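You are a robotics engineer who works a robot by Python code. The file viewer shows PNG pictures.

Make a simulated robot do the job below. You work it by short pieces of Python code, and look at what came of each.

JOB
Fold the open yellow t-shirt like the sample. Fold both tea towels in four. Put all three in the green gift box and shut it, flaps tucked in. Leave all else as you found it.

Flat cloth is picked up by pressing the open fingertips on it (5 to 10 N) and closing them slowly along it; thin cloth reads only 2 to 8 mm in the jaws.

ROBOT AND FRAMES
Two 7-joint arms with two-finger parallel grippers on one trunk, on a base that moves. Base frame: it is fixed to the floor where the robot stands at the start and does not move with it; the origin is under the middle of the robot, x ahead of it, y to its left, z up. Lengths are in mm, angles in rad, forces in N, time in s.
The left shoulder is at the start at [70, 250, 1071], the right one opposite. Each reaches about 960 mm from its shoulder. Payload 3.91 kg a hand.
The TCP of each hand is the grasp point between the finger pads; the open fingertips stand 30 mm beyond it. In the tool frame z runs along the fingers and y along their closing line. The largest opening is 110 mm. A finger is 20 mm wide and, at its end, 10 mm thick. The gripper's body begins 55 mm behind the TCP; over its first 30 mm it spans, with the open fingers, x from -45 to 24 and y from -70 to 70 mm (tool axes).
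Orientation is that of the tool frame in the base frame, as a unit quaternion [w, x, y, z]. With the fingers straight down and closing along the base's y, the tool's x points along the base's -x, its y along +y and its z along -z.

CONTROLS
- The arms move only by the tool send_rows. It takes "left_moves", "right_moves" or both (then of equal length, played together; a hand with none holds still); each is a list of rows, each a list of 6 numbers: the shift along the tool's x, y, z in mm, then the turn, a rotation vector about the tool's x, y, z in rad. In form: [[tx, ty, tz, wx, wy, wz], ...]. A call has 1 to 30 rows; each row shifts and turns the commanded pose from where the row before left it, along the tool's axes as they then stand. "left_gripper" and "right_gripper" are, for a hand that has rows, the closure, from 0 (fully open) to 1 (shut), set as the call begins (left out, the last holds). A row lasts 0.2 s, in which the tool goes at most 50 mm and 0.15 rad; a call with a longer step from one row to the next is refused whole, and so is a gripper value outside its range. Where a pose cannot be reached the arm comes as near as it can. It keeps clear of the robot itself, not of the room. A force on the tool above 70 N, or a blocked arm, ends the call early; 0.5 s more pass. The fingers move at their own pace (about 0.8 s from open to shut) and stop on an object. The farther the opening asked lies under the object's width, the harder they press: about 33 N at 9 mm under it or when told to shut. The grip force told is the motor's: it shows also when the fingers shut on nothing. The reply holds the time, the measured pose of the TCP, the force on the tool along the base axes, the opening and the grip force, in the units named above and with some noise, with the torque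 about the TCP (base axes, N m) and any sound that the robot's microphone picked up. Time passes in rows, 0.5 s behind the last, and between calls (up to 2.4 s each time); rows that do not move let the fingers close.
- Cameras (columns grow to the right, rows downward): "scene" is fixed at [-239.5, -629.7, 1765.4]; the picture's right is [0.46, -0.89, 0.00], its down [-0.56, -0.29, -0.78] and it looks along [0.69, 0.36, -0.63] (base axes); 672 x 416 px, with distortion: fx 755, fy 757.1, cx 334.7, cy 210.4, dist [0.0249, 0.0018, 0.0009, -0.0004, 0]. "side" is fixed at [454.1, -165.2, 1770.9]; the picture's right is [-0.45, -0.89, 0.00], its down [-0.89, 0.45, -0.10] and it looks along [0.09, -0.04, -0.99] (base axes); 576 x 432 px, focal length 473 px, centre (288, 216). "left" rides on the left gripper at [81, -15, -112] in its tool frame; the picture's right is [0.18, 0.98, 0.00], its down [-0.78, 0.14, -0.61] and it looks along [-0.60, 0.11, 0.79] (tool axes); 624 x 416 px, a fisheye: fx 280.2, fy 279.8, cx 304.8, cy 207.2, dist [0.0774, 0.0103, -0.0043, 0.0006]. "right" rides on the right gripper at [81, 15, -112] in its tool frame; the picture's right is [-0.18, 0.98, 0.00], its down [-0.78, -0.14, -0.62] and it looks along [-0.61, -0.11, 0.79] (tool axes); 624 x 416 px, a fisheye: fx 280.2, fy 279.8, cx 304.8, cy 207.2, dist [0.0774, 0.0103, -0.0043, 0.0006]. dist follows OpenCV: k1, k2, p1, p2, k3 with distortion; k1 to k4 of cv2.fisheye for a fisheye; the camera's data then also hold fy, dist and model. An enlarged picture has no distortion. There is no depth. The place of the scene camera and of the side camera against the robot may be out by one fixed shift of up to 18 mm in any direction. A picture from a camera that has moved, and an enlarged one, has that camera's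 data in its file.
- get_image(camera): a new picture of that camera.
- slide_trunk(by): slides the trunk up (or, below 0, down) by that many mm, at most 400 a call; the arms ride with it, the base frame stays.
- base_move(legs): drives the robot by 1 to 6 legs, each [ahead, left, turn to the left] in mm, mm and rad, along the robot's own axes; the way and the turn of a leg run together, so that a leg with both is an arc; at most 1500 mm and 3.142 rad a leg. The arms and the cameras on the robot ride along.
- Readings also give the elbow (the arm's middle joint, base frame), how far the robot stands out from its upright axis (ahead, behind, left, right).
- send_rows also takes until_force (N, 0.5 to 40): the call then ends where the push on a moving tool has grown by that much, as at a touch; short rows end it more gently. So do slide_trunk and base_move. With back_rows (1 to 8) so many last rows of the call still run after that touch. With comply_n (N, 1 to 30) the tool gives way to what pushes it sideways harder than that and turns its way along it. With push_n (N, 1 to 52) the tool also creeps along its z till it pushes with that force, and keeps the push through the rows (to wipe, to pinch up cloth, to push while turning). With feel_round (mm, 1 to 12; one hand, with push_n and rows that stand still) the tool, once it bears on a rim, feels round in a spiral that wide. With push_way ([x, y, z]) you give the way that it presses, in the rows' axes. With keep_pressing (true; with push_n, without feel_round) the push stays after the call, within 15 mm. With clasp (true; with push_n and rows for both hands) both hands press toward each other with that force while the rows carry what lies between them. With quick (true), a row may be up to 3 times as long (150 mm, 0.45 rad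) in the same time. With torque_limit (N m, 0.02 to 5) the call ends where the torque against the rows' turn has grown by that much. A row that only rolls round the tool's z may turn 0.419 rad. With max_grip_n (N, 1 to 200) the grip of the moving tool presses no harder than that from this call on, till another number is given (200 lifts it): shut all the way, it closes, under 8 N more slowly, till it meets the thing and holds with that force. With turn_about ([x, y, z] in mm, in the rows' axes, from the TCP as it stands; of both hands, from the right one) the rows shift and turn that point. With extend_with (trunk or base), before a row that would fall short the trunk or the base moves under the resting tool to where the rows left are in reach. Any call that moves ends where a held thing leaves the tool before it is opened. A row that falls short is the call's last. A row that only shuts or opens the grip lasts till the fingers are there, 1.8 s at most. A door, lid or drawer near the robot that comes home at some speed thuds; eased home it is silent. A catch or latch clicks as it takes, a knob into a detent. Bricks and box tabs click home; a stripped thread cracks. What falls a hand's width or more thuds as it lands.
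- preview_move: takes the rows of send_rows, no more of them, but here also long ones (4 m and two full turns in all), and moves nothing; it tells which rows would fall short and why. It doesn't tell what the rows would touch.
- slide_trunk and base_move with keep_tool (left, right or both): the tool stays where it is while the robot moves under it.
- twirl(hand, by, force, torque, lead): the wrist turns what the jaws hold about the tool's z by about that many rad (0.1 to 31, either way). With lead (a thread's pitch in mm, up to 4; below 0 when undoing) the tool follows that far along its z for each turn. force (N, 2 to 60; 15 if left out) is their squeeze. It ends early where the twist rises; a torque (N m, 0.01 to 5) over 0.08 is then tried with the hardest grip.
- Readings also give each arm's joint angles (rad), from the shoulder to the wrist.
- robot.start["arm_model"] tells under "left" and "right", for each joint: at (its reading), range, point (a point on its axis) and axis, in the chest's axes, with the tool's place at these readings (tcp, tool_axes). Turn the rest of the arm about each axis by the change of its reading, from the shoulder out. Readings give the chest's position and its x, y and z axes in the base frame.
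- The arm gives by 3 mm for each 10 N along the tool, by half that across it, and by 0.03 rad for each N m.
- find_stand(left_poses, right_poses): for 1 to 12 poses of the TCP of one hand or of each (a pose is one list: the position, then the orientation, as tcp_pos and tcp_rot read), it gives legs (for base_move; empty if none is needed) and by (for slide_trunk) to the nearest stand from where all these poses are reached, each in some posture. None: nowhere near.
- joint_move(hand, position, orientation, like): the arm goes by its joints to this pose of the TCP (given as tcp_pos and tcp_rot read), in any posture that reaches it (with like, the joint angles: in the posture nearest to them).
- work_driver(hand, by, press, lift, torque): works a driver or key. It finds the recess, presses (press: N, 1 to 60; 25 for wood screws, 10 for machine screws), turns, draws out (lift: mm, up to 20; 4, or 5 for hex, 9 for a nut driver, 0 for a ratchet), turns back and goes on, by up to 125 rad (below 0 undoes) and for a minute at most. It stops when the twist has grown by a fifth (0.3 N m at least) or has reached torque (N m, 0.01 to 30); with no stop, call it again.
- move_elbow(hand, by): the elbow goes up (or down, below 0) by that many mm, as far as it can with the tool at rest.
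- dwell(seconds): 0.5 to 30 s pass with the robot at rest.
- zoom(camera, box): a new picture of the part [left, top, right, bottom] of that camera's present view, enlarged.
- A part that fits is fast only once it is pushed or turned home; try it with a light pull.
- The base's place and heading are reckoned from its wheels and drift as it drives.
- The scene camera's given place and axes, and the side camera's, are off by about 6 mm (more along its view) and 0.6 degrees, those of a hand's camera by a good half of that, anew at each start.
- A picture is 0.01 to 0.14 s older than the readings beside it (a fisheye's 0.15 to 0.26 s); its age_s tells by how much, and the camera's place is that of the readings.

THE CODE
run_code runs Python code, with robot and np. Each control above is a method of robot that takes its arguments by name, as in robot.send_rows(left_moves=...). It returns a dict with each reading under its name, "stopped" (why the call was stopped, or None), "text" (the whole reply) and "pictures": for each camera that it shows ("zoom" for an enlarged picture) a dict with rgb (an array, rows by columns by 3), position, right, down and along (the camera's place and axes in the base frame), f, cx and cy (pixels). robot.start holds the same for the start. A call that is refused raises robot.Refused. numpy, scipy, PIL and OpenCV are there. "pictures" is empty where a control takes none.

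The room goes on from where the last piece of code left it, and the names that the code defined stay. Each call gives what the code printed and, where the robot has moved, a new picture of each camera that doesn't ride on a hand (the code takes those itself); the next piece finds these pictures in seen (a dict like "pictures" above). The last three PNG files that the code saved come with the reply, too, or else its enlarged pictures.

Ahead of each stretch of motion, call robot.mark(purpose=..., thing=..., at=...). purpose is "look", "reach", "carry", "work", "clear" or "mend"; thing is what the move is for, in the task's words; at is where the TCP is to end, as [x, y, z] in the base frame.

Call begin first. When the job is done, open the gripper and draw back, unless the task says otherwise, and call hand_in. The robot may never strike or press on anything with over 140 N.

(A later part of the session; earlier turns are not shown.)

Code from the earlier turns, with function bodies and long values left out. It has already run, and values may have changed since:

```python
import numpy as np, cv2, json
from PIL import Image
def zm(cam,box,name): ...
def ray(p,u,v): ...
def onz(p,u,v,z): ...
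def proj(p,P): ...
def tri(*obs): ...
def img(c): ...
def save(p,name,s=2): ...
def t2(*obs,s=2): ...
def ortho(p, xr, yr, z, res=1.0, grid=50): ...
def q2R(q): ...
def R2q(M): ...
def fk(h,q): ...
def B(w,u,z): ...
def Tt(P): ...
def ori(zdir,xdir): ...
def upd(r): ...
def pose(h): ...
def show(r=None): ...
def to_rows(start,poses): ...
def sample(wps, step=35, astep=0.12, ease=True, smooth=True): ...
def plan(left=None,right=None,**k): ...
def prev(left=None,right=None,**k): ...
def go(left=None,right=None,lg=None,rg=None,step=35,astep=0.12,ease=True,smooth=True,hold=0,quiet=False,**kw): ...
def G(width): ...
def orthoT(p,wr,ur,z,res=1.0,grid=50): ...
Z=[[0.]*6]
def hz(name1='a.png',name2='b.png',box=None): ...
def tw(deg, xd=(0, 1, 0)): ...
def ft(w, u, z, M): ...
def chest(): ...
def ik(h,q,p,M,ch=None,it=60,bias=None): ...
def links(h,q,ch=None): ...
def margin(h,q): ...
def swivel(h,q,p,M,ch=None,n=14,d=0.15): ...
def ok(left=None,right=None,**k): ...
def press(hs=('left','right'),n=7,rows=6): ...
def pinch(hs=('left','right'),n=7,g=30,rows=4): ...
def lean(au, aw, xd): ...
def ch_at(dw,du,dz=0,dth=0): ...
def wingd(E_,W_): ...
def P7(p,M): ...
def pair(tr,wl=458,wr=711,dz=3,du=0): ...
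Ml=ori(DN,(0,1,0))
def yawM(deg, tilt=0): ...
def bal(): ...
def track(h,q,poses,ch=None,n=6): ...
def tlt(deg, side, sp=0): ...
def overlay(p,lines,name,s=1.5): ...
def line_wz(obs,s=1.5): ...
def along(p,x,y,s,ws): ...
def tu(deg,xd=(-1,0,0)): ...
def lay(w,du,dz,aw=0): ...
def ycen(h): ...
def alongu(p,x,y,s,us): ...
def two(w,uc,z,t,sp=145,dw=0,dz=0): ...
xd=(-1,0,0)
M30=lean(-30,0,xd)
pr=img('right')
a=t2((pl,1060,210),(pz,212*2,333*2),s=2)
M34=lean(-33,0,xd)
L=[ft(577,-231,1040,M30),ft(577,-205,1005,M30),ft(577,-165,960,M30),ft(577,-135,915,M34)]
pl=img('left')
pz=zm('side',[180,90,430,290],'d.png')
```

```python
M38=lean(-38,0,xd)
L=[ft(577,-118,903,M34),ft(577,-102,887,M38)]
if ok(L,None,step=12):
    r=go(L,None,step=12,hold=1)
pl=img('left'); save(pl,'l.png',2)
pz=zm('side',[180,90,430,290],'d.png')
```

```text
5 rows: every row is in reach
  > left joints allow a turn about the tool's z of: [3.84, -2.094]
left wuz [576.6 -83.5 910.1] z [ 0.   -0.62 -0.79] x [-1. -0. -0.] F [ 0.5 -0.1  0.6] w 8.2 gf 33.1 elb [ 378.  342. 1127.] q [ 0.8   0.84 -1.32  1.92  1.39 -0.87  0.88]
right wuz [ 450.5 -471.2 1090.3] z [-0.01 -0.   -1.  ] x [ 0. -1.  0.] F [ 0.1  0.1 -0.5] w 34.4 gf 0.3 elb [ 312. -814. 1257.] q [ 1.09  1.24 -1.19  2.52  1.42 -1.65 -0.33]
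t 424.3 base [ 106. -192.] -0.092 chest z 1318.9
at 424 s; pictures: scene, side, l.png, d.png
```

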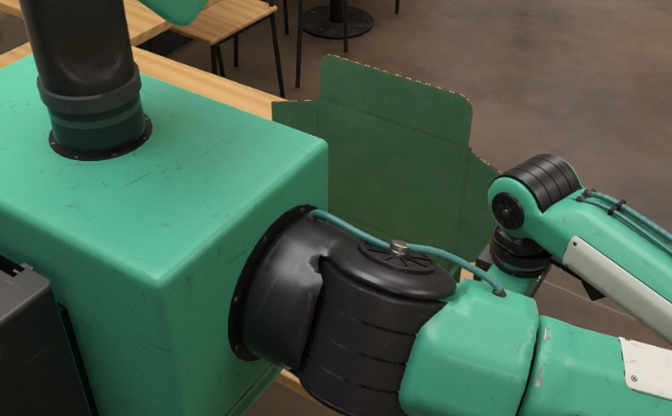

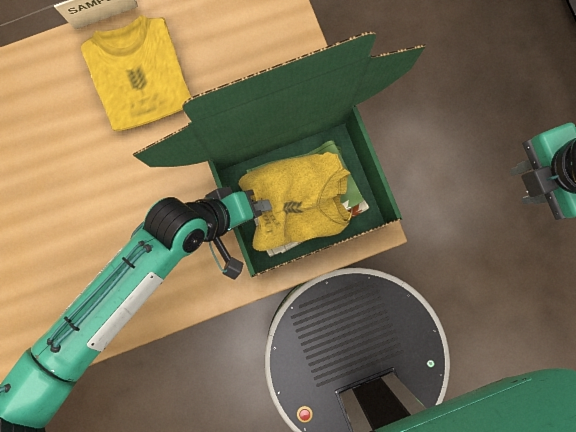

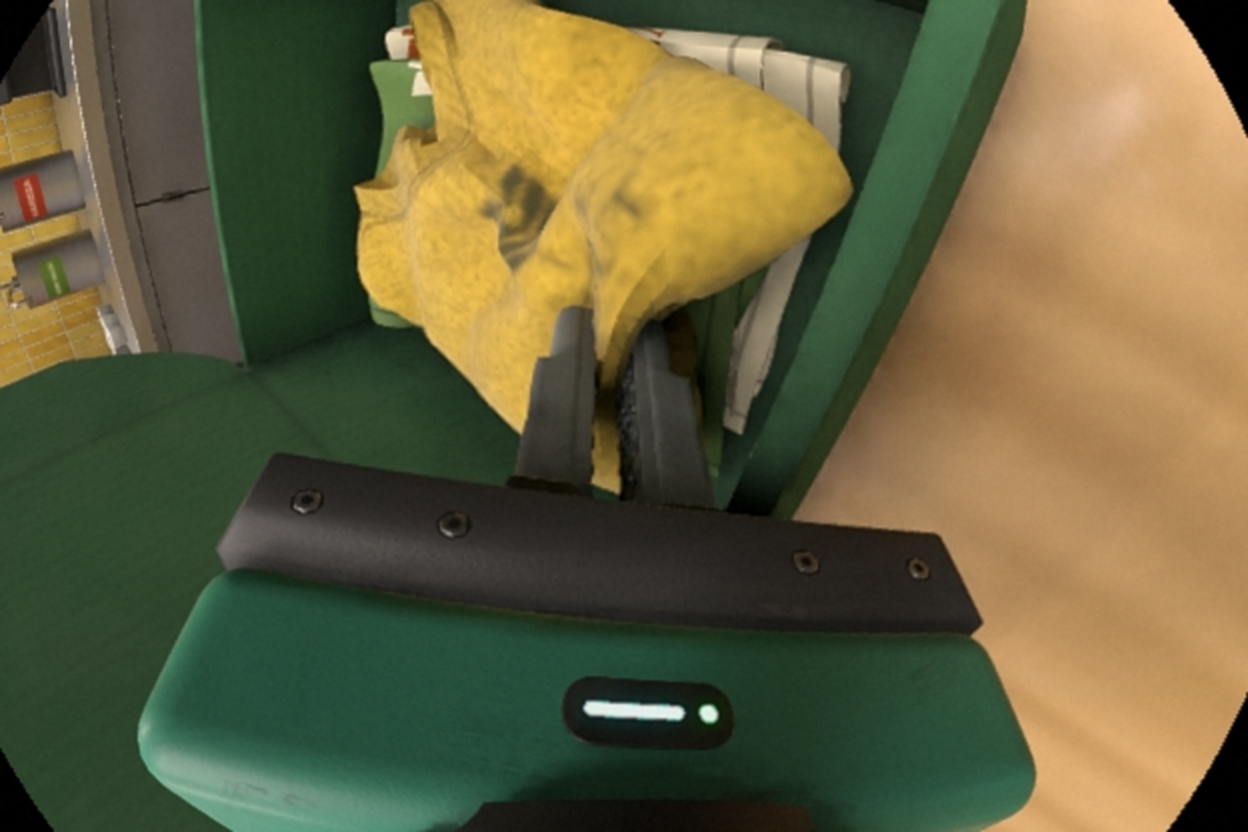

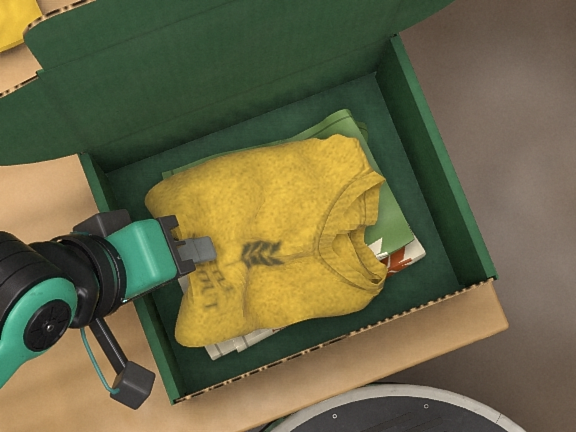

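```python
M26=lean(-26,0,xd)
L1=[ft(577,-105,885,M26)]
L2=[ft(577,-94,903,M26),ft(575,-72,945,M26),ft(570,-45,1010,lean(-15,0,xd))]
if ok(L1+L2,None,step=14):
    r=go(L1,None,step=12,quiet=True)
    robot.mark(purpose="clear",thing="folded yellow t-shirt",at=list(map(float,B(570,-37,1040))))
    r=upd(robot.send_rows(left_moves=Z*1,left_gripper=G(30))); print(r['left_force'],r['left_grip_width'])
    r=go(L2,None,step=14)
pl=img('left'); save(pl,'l.png',2)
pz=zm('side',[200,110,410,280],'d.png')
```

```text
13 rows: every row is in reach
[0.5, 0.2, 0.5] 30.1
  > left joints allow a turn about the tool's z of: [4.189, -1.745]
left wuz [ 570.2  -36.3 1038.6] z [-0.01 -0.26 -0.96] x [-1.    0.    0.01] F [ 0.5 -0.2 -0.2] w 30.1 gf 0.1 elb [ 419.  353. 1204.] q [ 1.12  0.87 -1.31  2.13  1.37 -1.39  1.2 ]
right wuz [ 450.6 -471.1 1090.4] z [-0.01 -0.   -1.  ] x [ 0. -1.  0.] F [ 0.   0.  -0.5] w 34.4 gf 0.0 elb [ 312. -814. 1257.] q [ 1.09  1.24 -1.19  2.52  1.42 -1.65 -0.33]
t 433.4 base [ 106. -192.] -0.092 chest z 1318.4
at 433 s; pictures: scene, side, l.png, d.png
```

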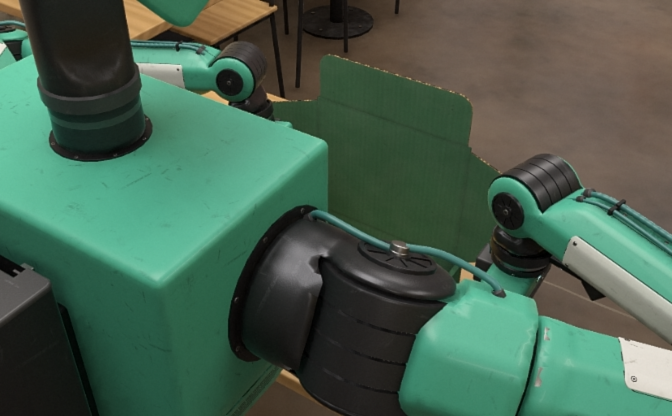

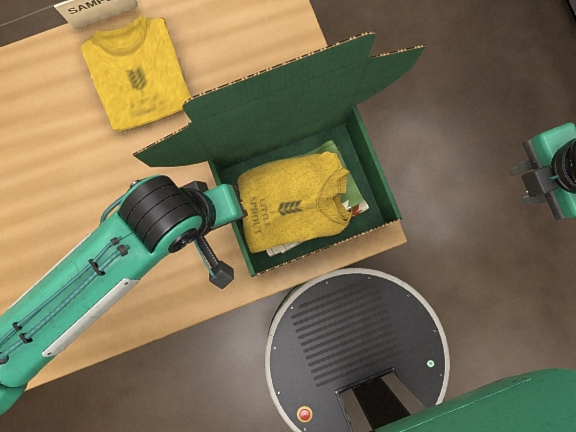

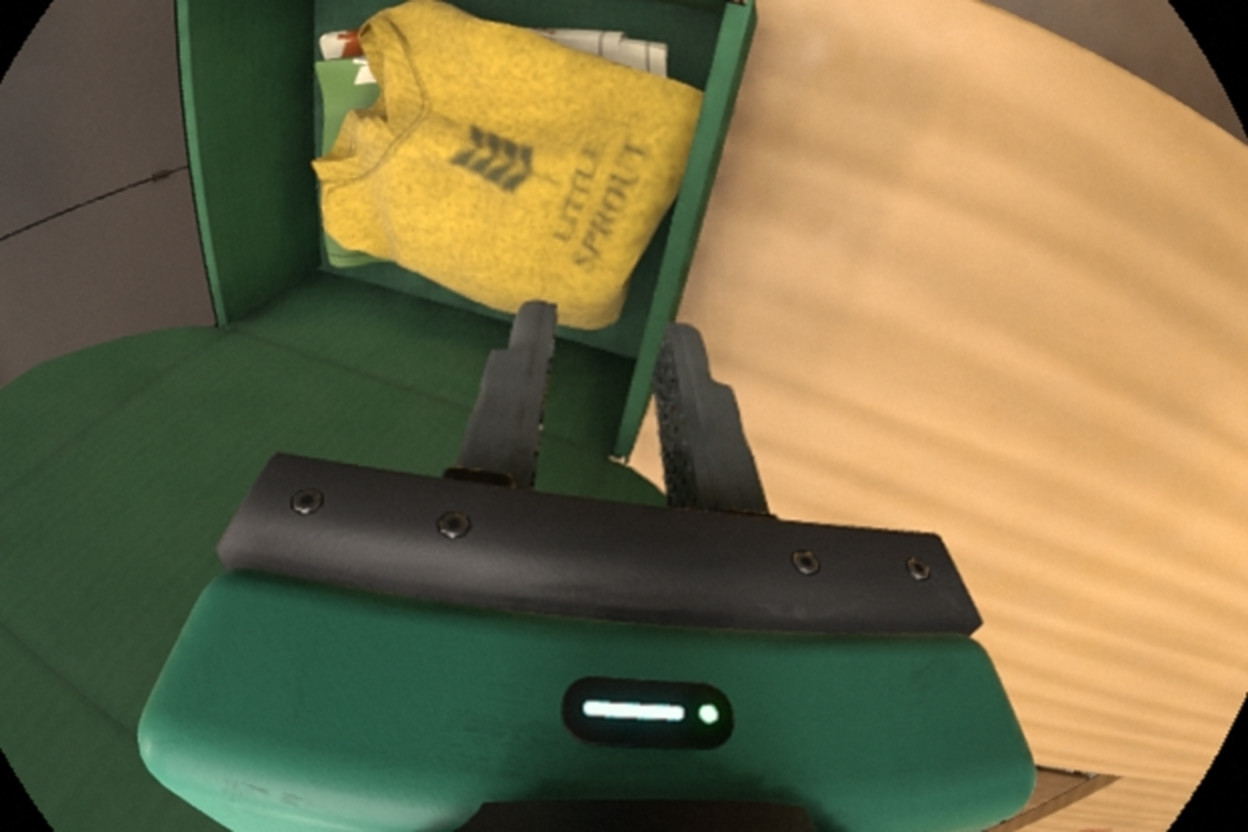

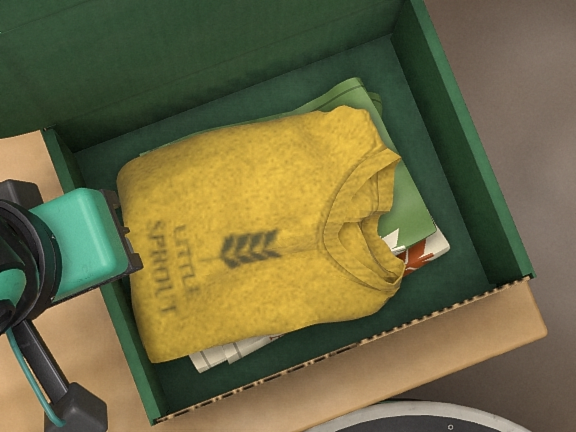

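```python
pz2=zm('side',[280,140,390,250],'d.png')
pl2=zm('left',[130,0,400,200],'l.png')
a=orthoT(pl,(440,720),(-350,-10),865,res=0.4,grid=50)
save(a,'o.png') if not isinstance(a,Image.Image) else a.save('o.png')
```

```text
at 433 s; pictures: d.png, l.png, o.png
```

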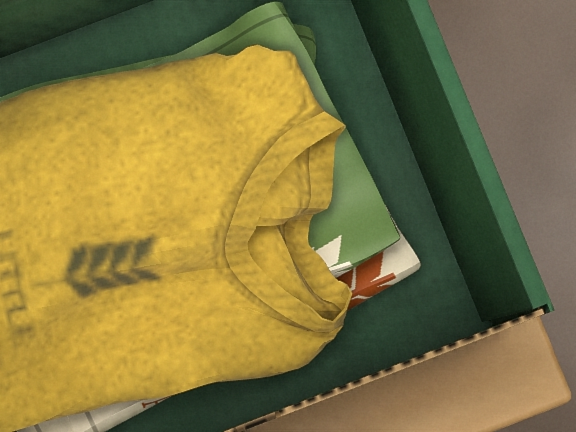

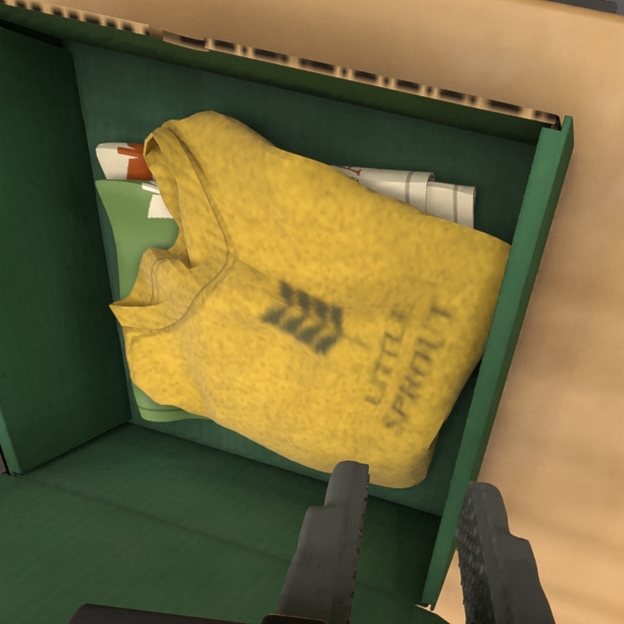

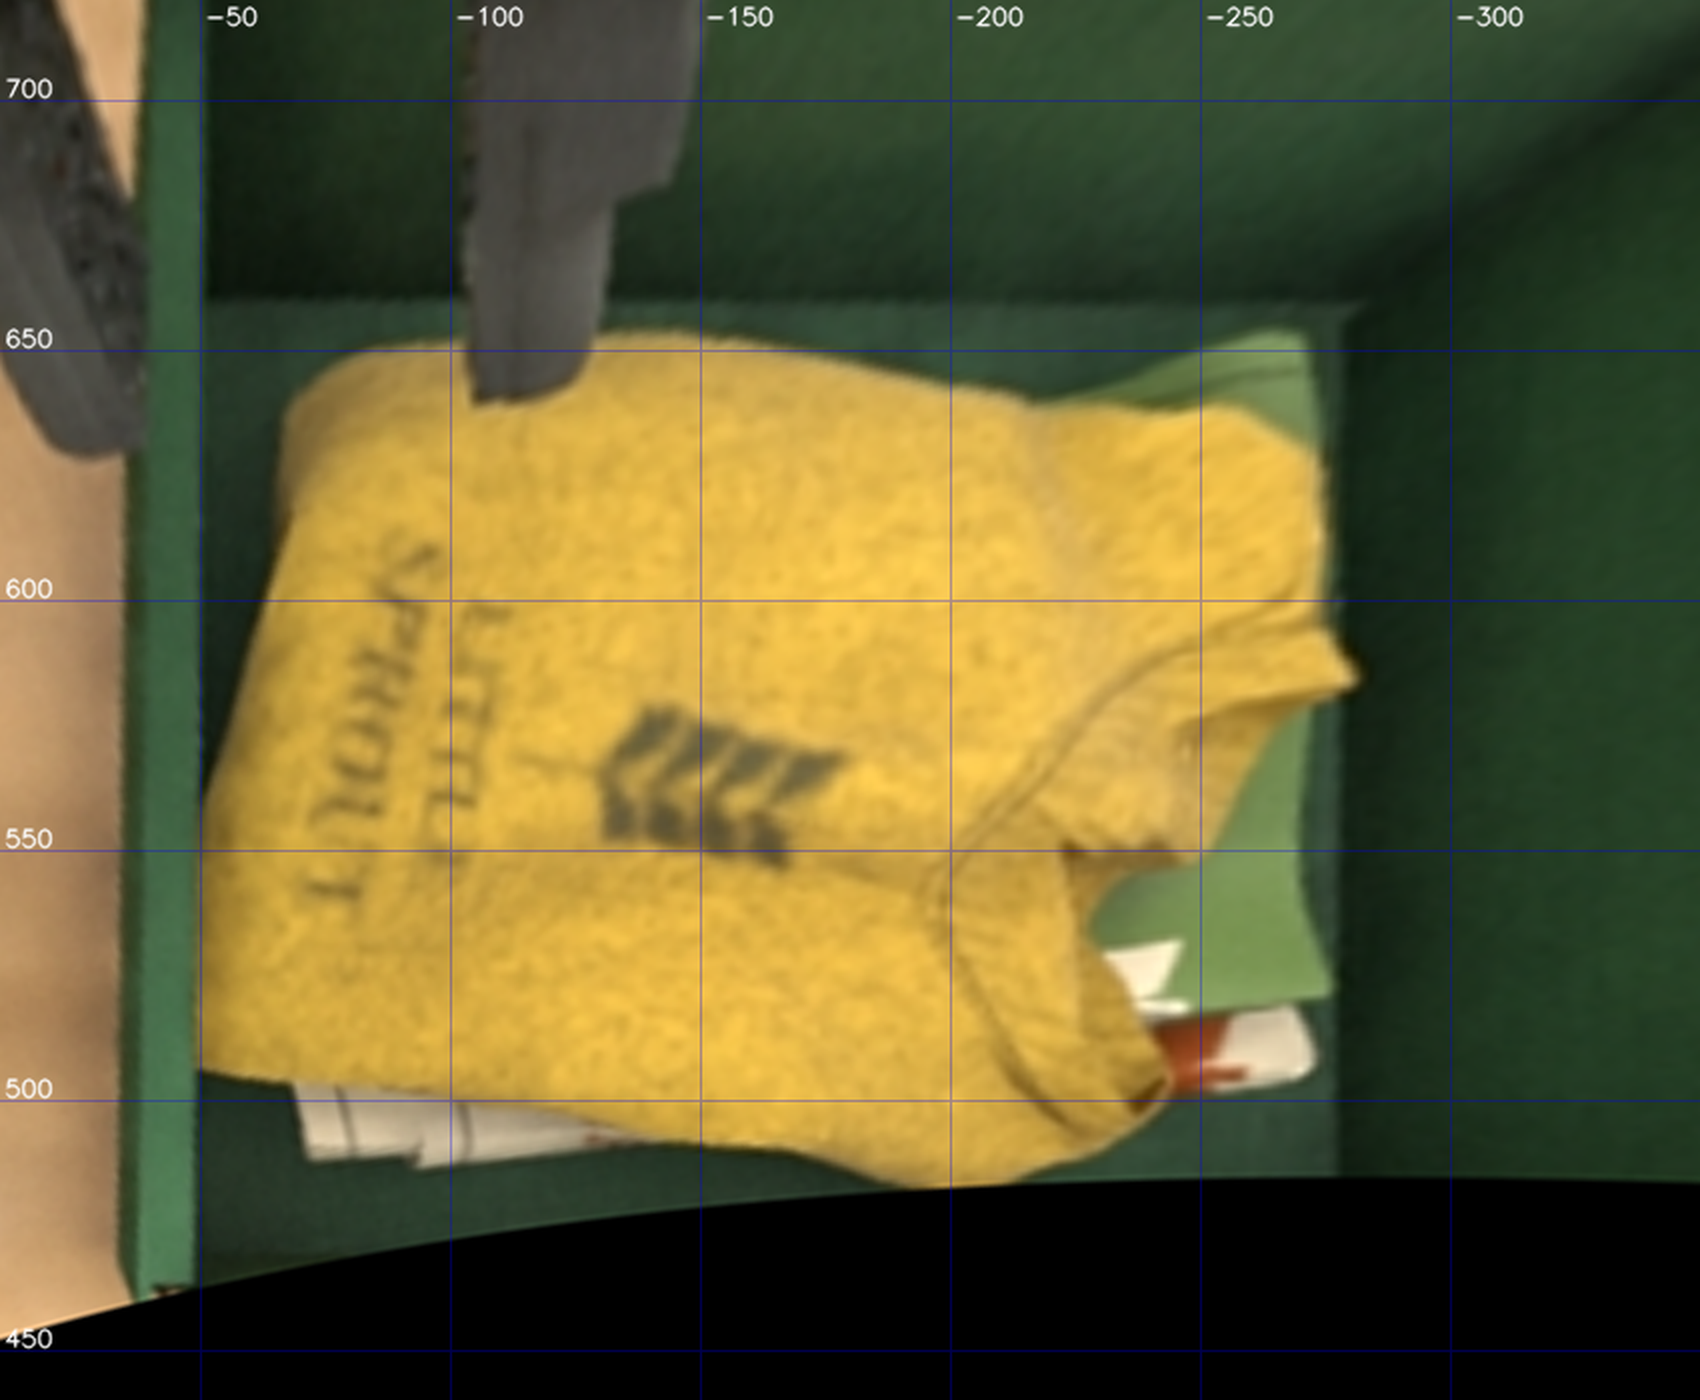

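```python
pz=zm('side',[200,110,410,280],'d.png')
a=orthoT(pz,(440,720),(-360,-20),860,res=0.5,grid=50)
ps=zm('side',[60,0,220,150],'d2.png')
b=orthoT(ps,(780,1060),(-130,210),822,res=0.5,grid=50)
A=a if isinstance(a,Image.Image) else Image.fromarray(a); Bm=b if isinstance(b,Image.Image) else Image.fromarray(b)
W=Image.new('RGB',(A.width+Bm.width,max(A.height,Bm.height))); W.paste(A,(0,0)); W.paste(Bm,(A.width,0)); W.save('o.png'); print(W.size)
```

```text
(1360, 560)
at 433 s; pictures: d.png, d2.png, o.png
```

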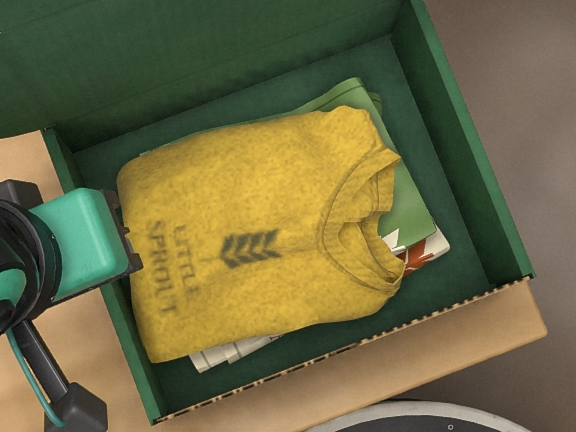

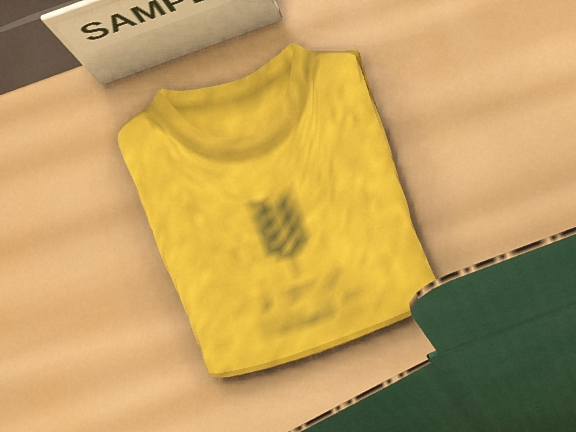

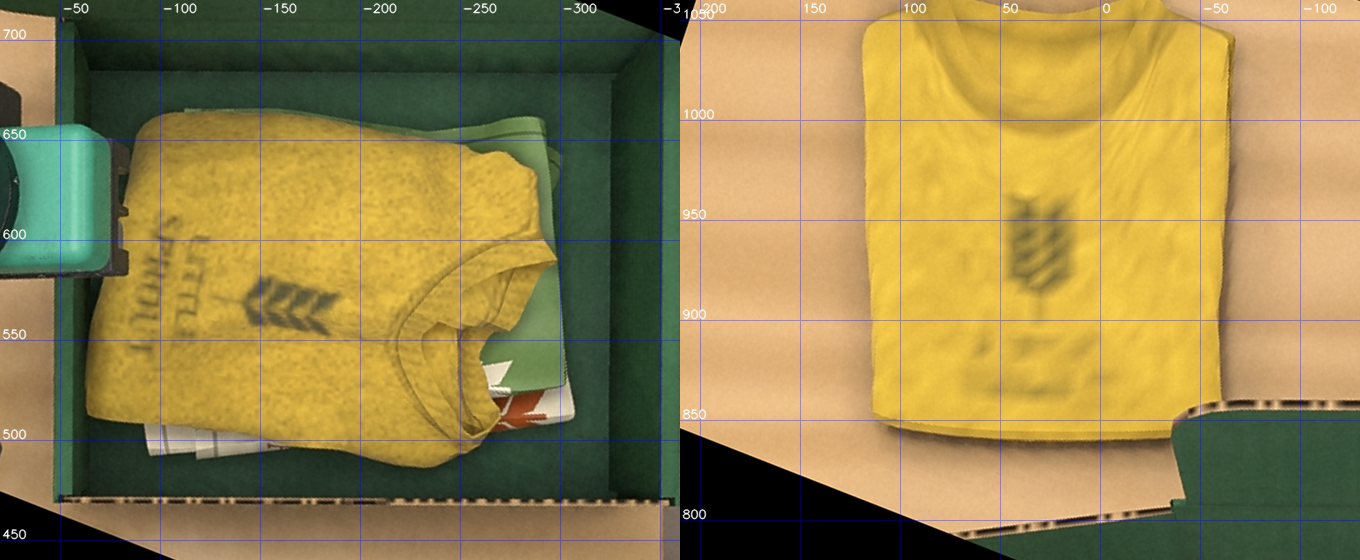

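```python
def rayT(p,x,y,s=1):
    o,d=ray(p,(x+.5)/s-.5,(y+.5)/s-.5); return Tt(o),Tt(d)
def atz(p,x,y,z,s=1):
    o,d=rayT(p,x,y,s); return o+d*(z-o[2])/d[2]
def triT(rs):
    A=np.zeros((3,3)); b=np.zeros(3)
    for o,d in rs:
        d=d/np.linalg.norm(d); P=np.eye(3)-np.outer(d,d); A+=P; b+=P@o
    X=np.linalg.solve(A,b)
    return X.round(1),[round(float(np.linalg.norm(np.cross(X-o,d/np.linalg.norm(d)))),1) for o,d in rs]
# calibrate side offset with box corners
print('L fl top',atz(pl2,571,117,922),' S',atz(pz,153,424,922))
print('L bl top',atz(pl2,431,604,922),' S',atz(pz,42,130,922))
print('L br floor',atz(pl2,133,420,821),' S',atz(pz,391,36,821))
print('L fr floor',atz(pl2,73,57,821),' S',atz(pz,493,287,821))
print('L br top',atz(pl2,8,473,922))
```

```text
L fl top [464.86492901 -33.85031343 922.        ]  S [469.26580341 -53.38041008 922.        ]
L bl top [686.99006629 -37.72034238 922.        ]  S [693.83806486 -54.03158067 922.        ]
L br floor [ 683.56856093 -316.27003699  821.        ]  S [ 690.2957533  -336.04166989  821.        ]
L fr floor [ 471.31710515 -315.47021669  821.        ]  S [ 471.85330108 -334.67712895  821.        ]
L br top [ 689.83945958 -330.46574295  922.        ]
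at 433 s; pictures: none, as the robot has not moved
```

```python
OFF=np.array([-4.5,19,0])
def rs(p,x,y,s=1):
    o,d=rayT(p,x,y,s); return o+OFF,d
pts={'collar far tip':((109,306),pz2,(346,126)),'collar front centre':((233,256),pz2,(216,255)),'collar near tip':((144,143),pz2,(350,290)),
 'wheat base':((343,334),pz2,(62,275)),'wheat top far':((262,318),pz2,(154,238)),'T end':((453,310),pz,(166,312)),'S':((395,425),pz,(155,222)),
 'green near corner':((96,181),pz2,(400,240)),'white near corner':((97,148),pz2,(421,265)),'green far corner':((143,418),pz2,(278,2)),
 'white left corner':((474,187),pz,(200,373)),'near shoulder':((210,111),pz2,(290,372)),'pleat':((192,268),pz2,(257,226))}
for k,(a,p,b) in pts.items():
    print(k,triT([rayT(pl2,*a),rs(p,*b)]))
```

```text
collar far tip (array([ 584. , -278.5,  867.2]), [0.2, 0.2])
collar front centre (array([ 544.8, -196.2,  861.9]), [3.3, 3.3])
collar near tip (array([ 504.7, -251.9,  852.8]), [3.7, 3.7])
wheat base (array([ 562.9, -121.6,  881. ]), [1.6, 1.6])
wheat top far (array([ 564.6, -169. ,  880.7]), [0.4, 0.4])
T end (array([539.3, -69. , 869. ]), [0.1, 0.1])
S (array([603.7, -86.5, 879. ]), [0.9, 0.9])
green near corner (array([ 522.7, -284.4,  854.2]), [0.3, 0.3])
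white near corner (array([ 508.2, -292.1,  840.7]), [0.5, 0.5])
green far corner (array([ 655.5, -271.5,  861.6]), [0.3, 0.3])
white left corner (array([488.3, -75.5, 841.3]), [0.2, 0.2])
near shoulder (array([ 481.8, -208.5,  858. ]), [0.4, 0.4])
pleat (array([ 552.7, -219.4,  866.4]), [1.0, 1.0])
at 433 s; pictures: none, as the robot has not moved
```

```python
Mh=yawM(50)
print(np.round(Ml,2), np.round(yawM(90),2))
L=[ft(562,-120,985,Mh),ft(553,-215,925,Ml),ft(553,-224,885,Ml)]
robot.mark(purpose="mend",thing="folded yellow t-shirt, smooth the collar",at=list(map(float,B(553,-224,880))))
if ok(L,None,step=25,astep=0.13):
    r=go(L,None,lg=G(40),step=25,astep=0.13,hold=1)
pl=img('left'); save(pl,'l.png',2)
pz=zm('side',[200,110,410,280],'d.png')
```

```text
[[ 0.09  1.    0.  ]
 [ 1.   -0.09  0.  ]
 [ 0.    0.   -1.  ]] [[ 0.09  1.    0.  ]
 [ 1.   -0.09  0.  ]
 [ 0.    0.   -1.  ]]
16 rows: every row is in reach
  > left joints allow a turn about the tool's z of: [3.142, -3.491]
left wuz [ 554.  -225.   914.3] z [ 0.    0.01 -1.  ] x [0.   1.   0.01] F [-0.   0.1 -0.1] w 40.2 gf 0.1 elb [ 532.  142. 1163.] q [ 1.17  0.26 -1.7   1.78  1.13 -1.44  0.  ]
right wuz [ 450.6 -471.7 1090.3] z [-0. -0. -1.] x [ 0. -1.  0.] F [ 0.1  0.3 -0.4] w 34.4 gf 0.1 elb [ 312. -814. 1257.] q [ 1.09  1.24 -1.19  2.52  1.42 -1.65 -0.32]
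t 437.2 base [ 106. -192.] -0.092 chest z 1318.7
at 437 s; pictures: scene, side, l.png, d.png
```

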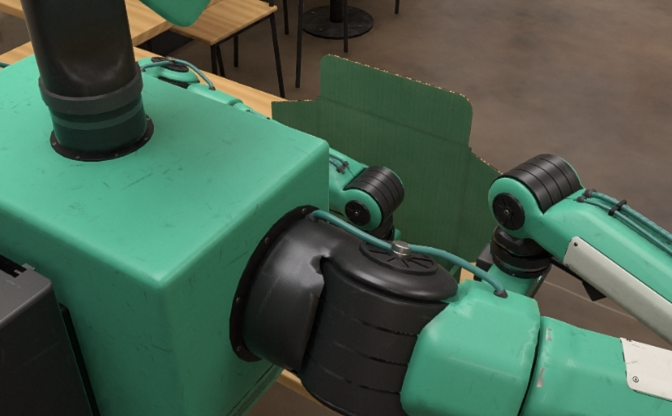

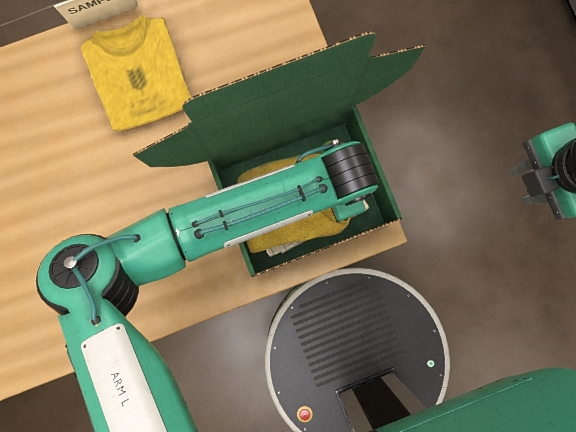

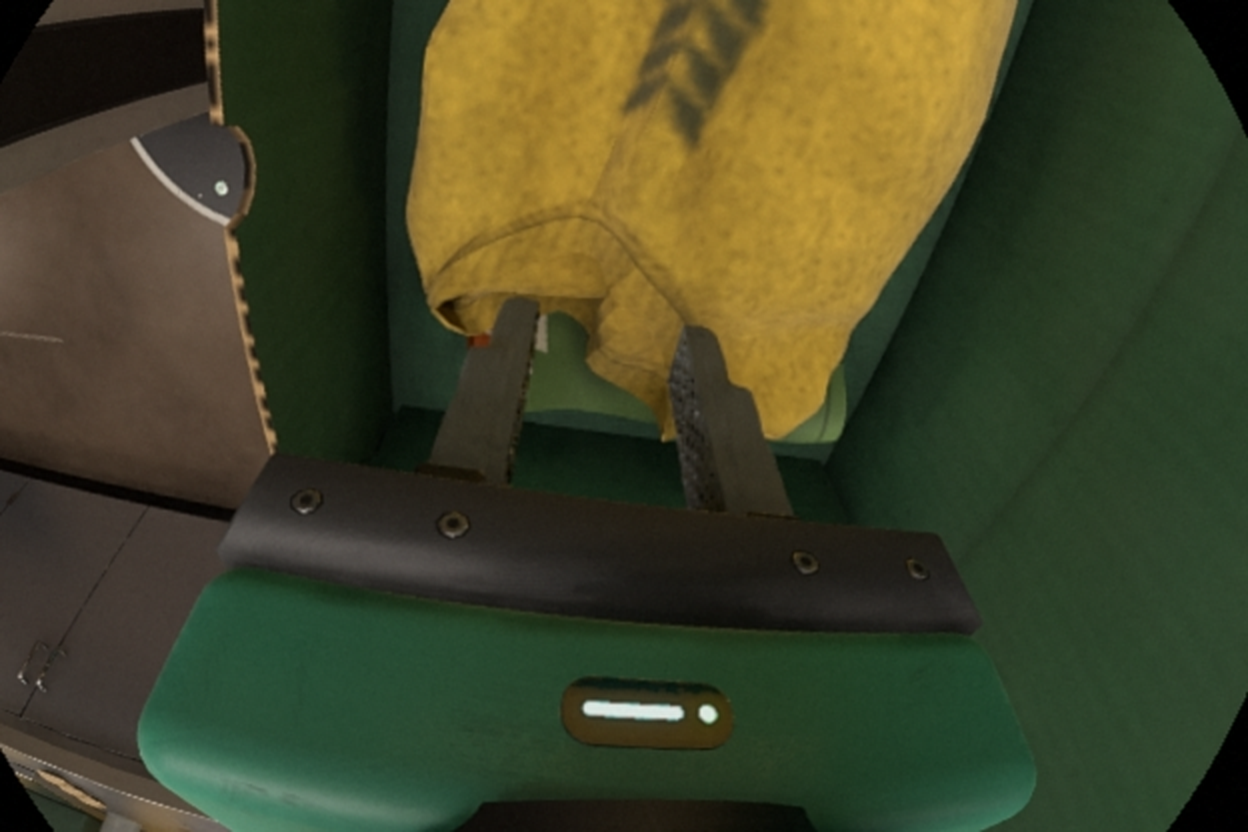

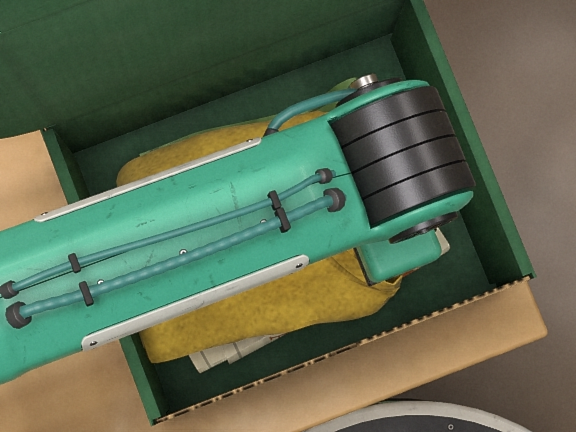

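```python
L=[ft(552,-220,868,Ml),ft(552,-220,826,Ml)]
r=go(L,None,step=5,ease=False,until_force=2.5)
print(r['stopped'],ycen('left'))
pl=img('left'); save(pl,'l.png',2)
```

```text
STOPPED: stopped in row 10 (left hand): the force on the tool changed by as much as was asked; the commanded pose now lies on the row's line, as far along as the tool got
  > left joints allow a turn about the tool's z of: [3.142, -3.84]
  > stopped in row 10 (left hand): the force on the tool changed by as much as was asked; the commanded pose now lies on the row's line, as far along as the tool got
left wuz [ 551.6 -219.6  877.8] z [ 0.01 -0.   -1.  ] x [ 0.  1. -0.] F [0.3 0.  0.8] w 40.2 gf 0.1 elb [ 524.  144. 1144.] q [ 1.12  0.26 -1.73  1.74  1.08 -1.39 -0.02]
right wuz [ 450.6 -471.7 1090.3] z [-0. -0. -1.] x [ 0. -1.  0.] F [-0.2  0.4 -0.2] w 34.4 gf 0.1 elb [ 312. -814. 1256.] q [ 1.09  1.24 -1.19  2.52  1.42 -1.65 -0.32]
t 439.6 base [ 106. -192.] -0.092 chest z 1317.9
stopped in row 10 (left hand): the force on the tool changed by as much as was asked; the commanded pose now lies on the row's line, as far along as the tool got -64.84715532034176
at 440 s; pictures: scene, side, l.png
```

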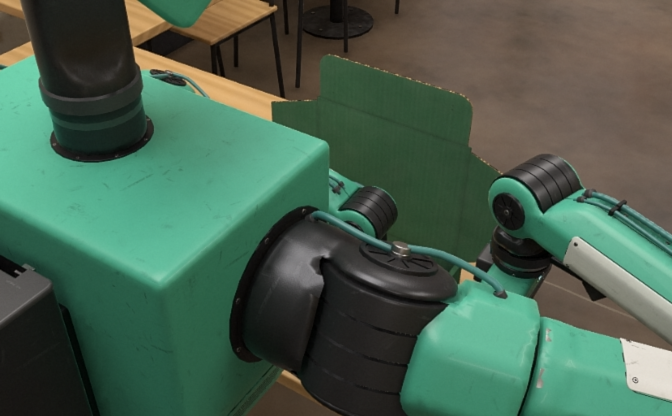

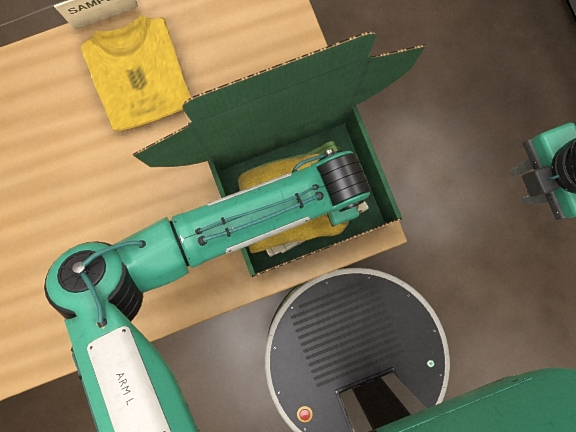

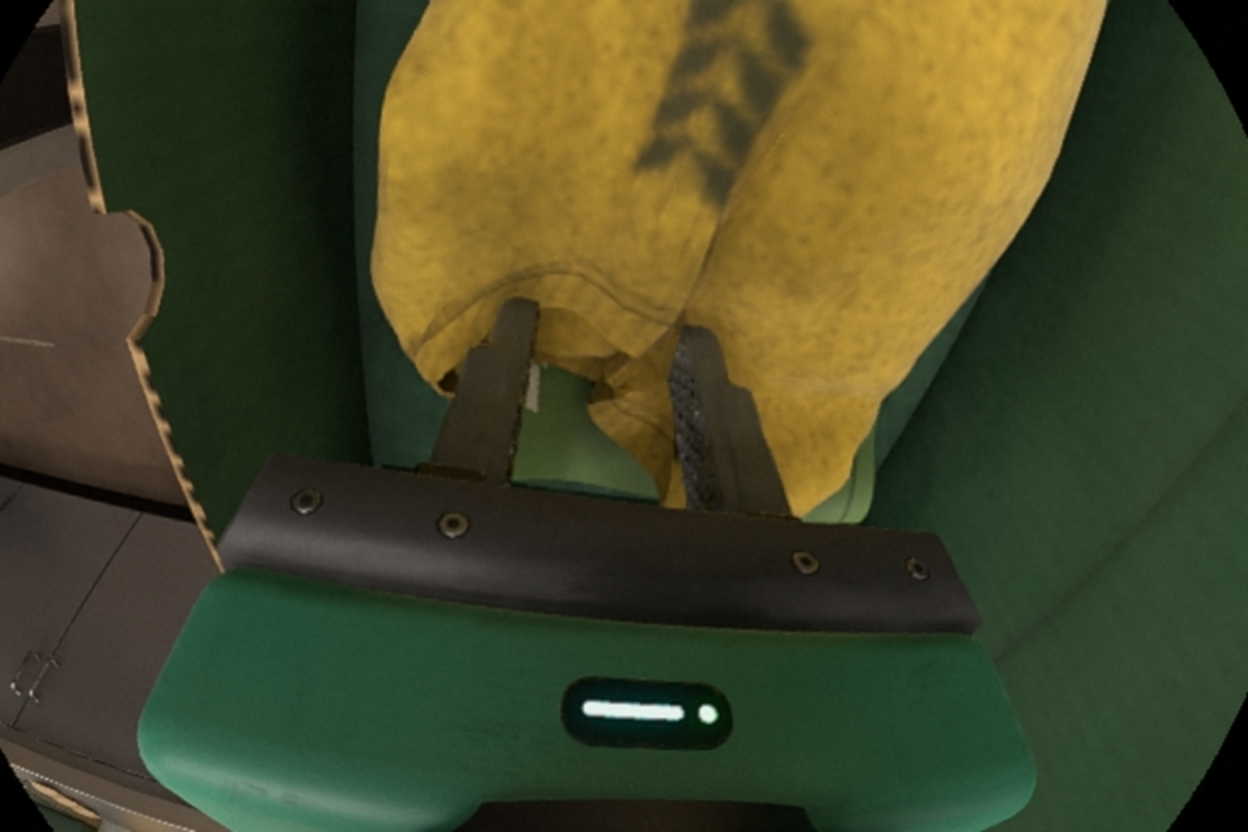

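```python
r=upd(robot.send_rows(left_moves=Z*2+[[-3.5,2.2,0,0,0,0]]*4+Z,push_n=3)); show(r); print(ycen('left'))
pl=img('left'); save(pl,'l.png',2)
pz=zm('side',[200,110,410,280],'d.png')
```

```text
> left joints allow a turn about the tool's z of: [3.142, -3.84]
left wuz [ 560.2 -233.3  875.2] z [ 0.01 -0.   -1.  ] x [ 0.  1. -0.] F [-0.5  0.2  0.8] w 40.2 gf 0.0 elb [ 526.  130. 1143.] q [ 1.12  0.23 -1.72  1.69  1.09 -1.39 -0.04]
right wuz [ 450.8 -472.1 1090.3] z [-0. -0. -1.] x [ 0. -1.  0.] F [-0.2  0.1 -0.5] w 34.4 gf 0.1 elb [ 312. -814. 1256.] q [ 1.09  1.24 -1.19  2.52  1.42 -1.65 -0.32]
t 441.4 base [ 106. -192.] -0.092 chest z 1317.9
39.15641976772809
at 442 s; pictures: scene, side, l.png, d.png
```

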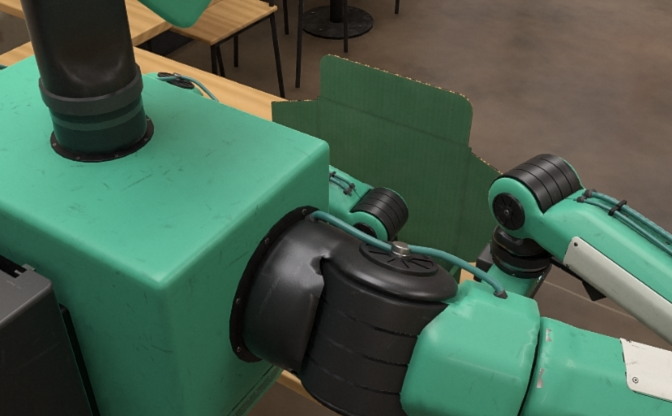

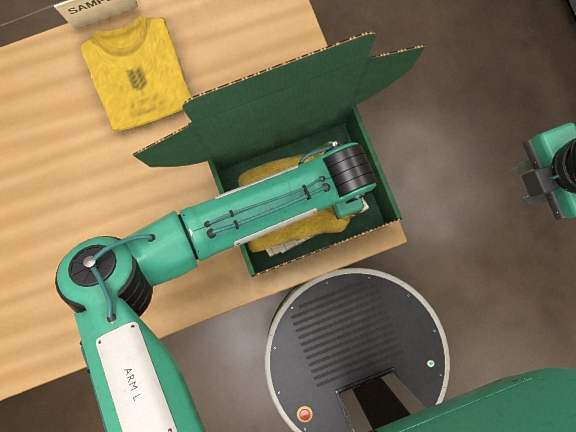

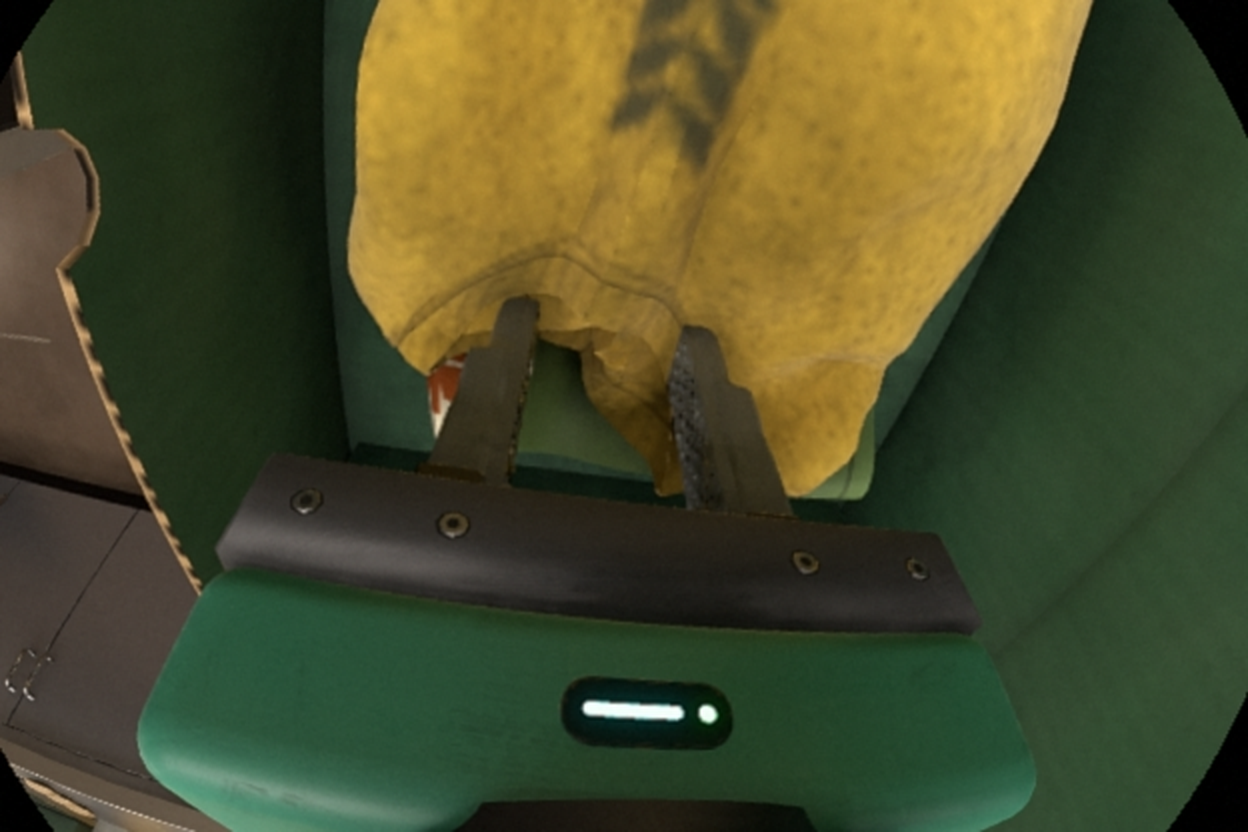

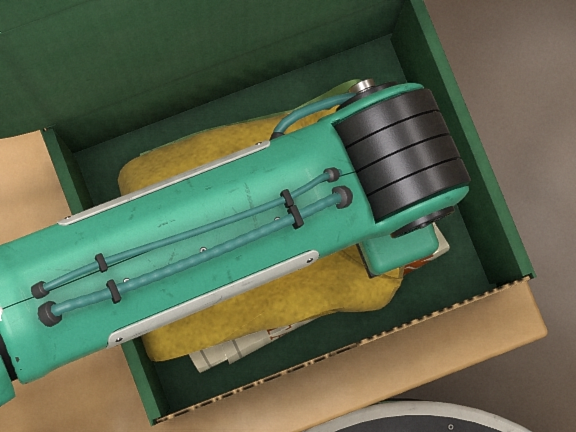

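```python
r=upd(robot.send_rows(left_moves=Z*6,push_n=5)); show(r); print(ycen('left'))
pl=img('left'); save(pl,'l.png',2)
```

```text
> left_mean force: [-0.18, 0.19, 1.09]
  > right_mean force: [-0.11, 0.37, -0.41]
  > left joints allow a turn about the tool's z of: [3.142, -3.84]
left wuz [ 560.6 -233.7  870. ] z [ 0.01 -0.   -1.  ] x [ 0.  1. -0.] F [-0.2  0.1  1.6] w 40.0 gf 0.1 elb [ 524.  129. 1140.] q [ 1.11  0.22 -1.72  1.68  1.08 -1.38 -0.04]
right wuz [ 450.7 -471.9 1090.4] z [-0. -0. -1.] x [ 0. -1.  0.] F [-0.3  0.7 -0.4] w 34.4 gf 0.1 elb [ 312. -814. 1256.] q [ 1.09  1.24 -1.19  2.52  1.42 -1.65 -0.32]
t 443.6 base [ 106. -192.] -0.092 chest z 1318.0
-11.728558562702059
at 444 s; pictures: scene, side, l.png
```

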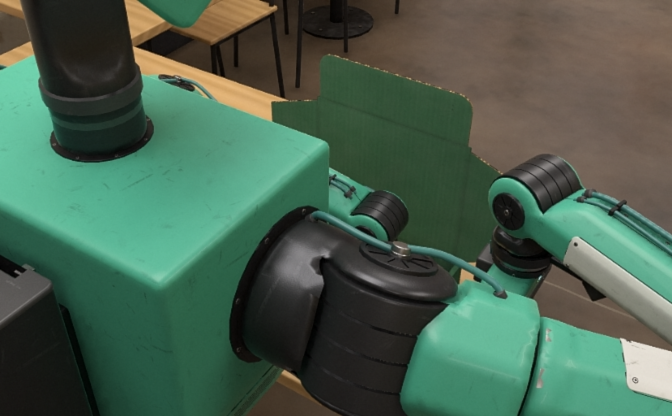

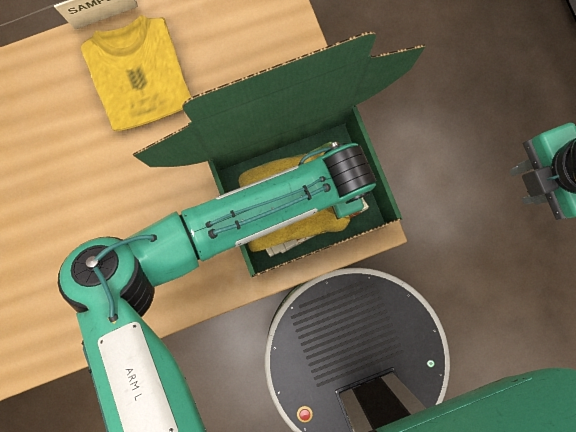

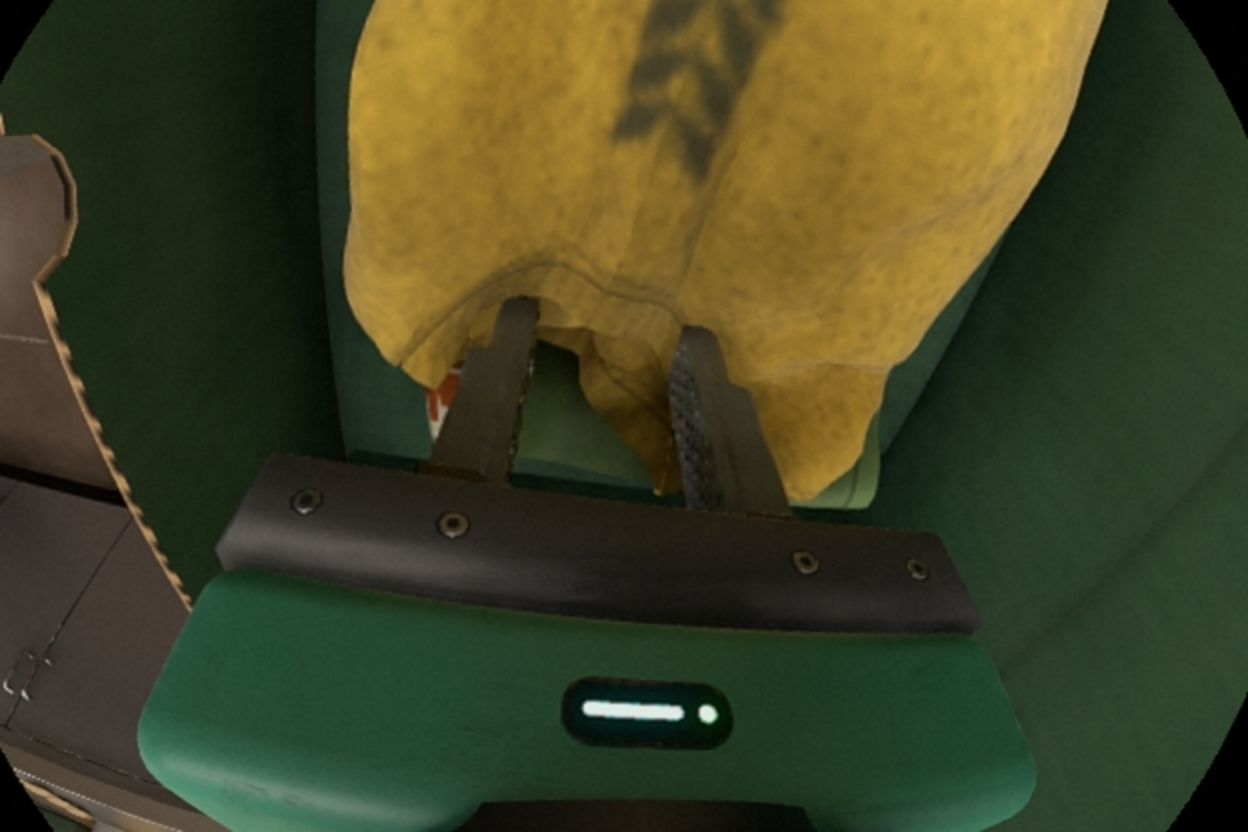

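```python
r=upd(robot.send_rows(left_moves=Z*2+[[-2.8,0.8,0,0,0,0]]*5,push_n=6)); show(r); print(ycen('left'))
pl=img('left'); save(pl,'l0.png',2)
pz=zm('side',[200,110,410,280],'d.png')
```

```text
> left joints allow a turn about the tool's z of: [2.967, -3.84]
left wuz [ 564.3 -247.3  865.7] z [ 0.01 -0.   -1.  ] x [ 0.  1. -0.] F [-0.5  2.1  5.2] w 40.0 gf 0.1 elb [ 526.  114. 1137.] q [ 1.1   0.19 -1.72  1.63  1.08 -1.38 -0.04]
right wuz [ 450.6 -471.8 1090.4] z [-0. -0. -1.] x [ 0. -1.  0.] F [-0.2  0.5 -0.3] w 34.4 gf 0.1 elb [ 312. -814. 1256.] q [ 1.09  1.24 -1.19  2.52  1.42 -1.65 -0.32]
t 445.6 base [ 106. -192.] -0.092 chest z 1318.0
-3.5290633492084234
at 446 s; pictures: scene, side, l0.png, d.png
```

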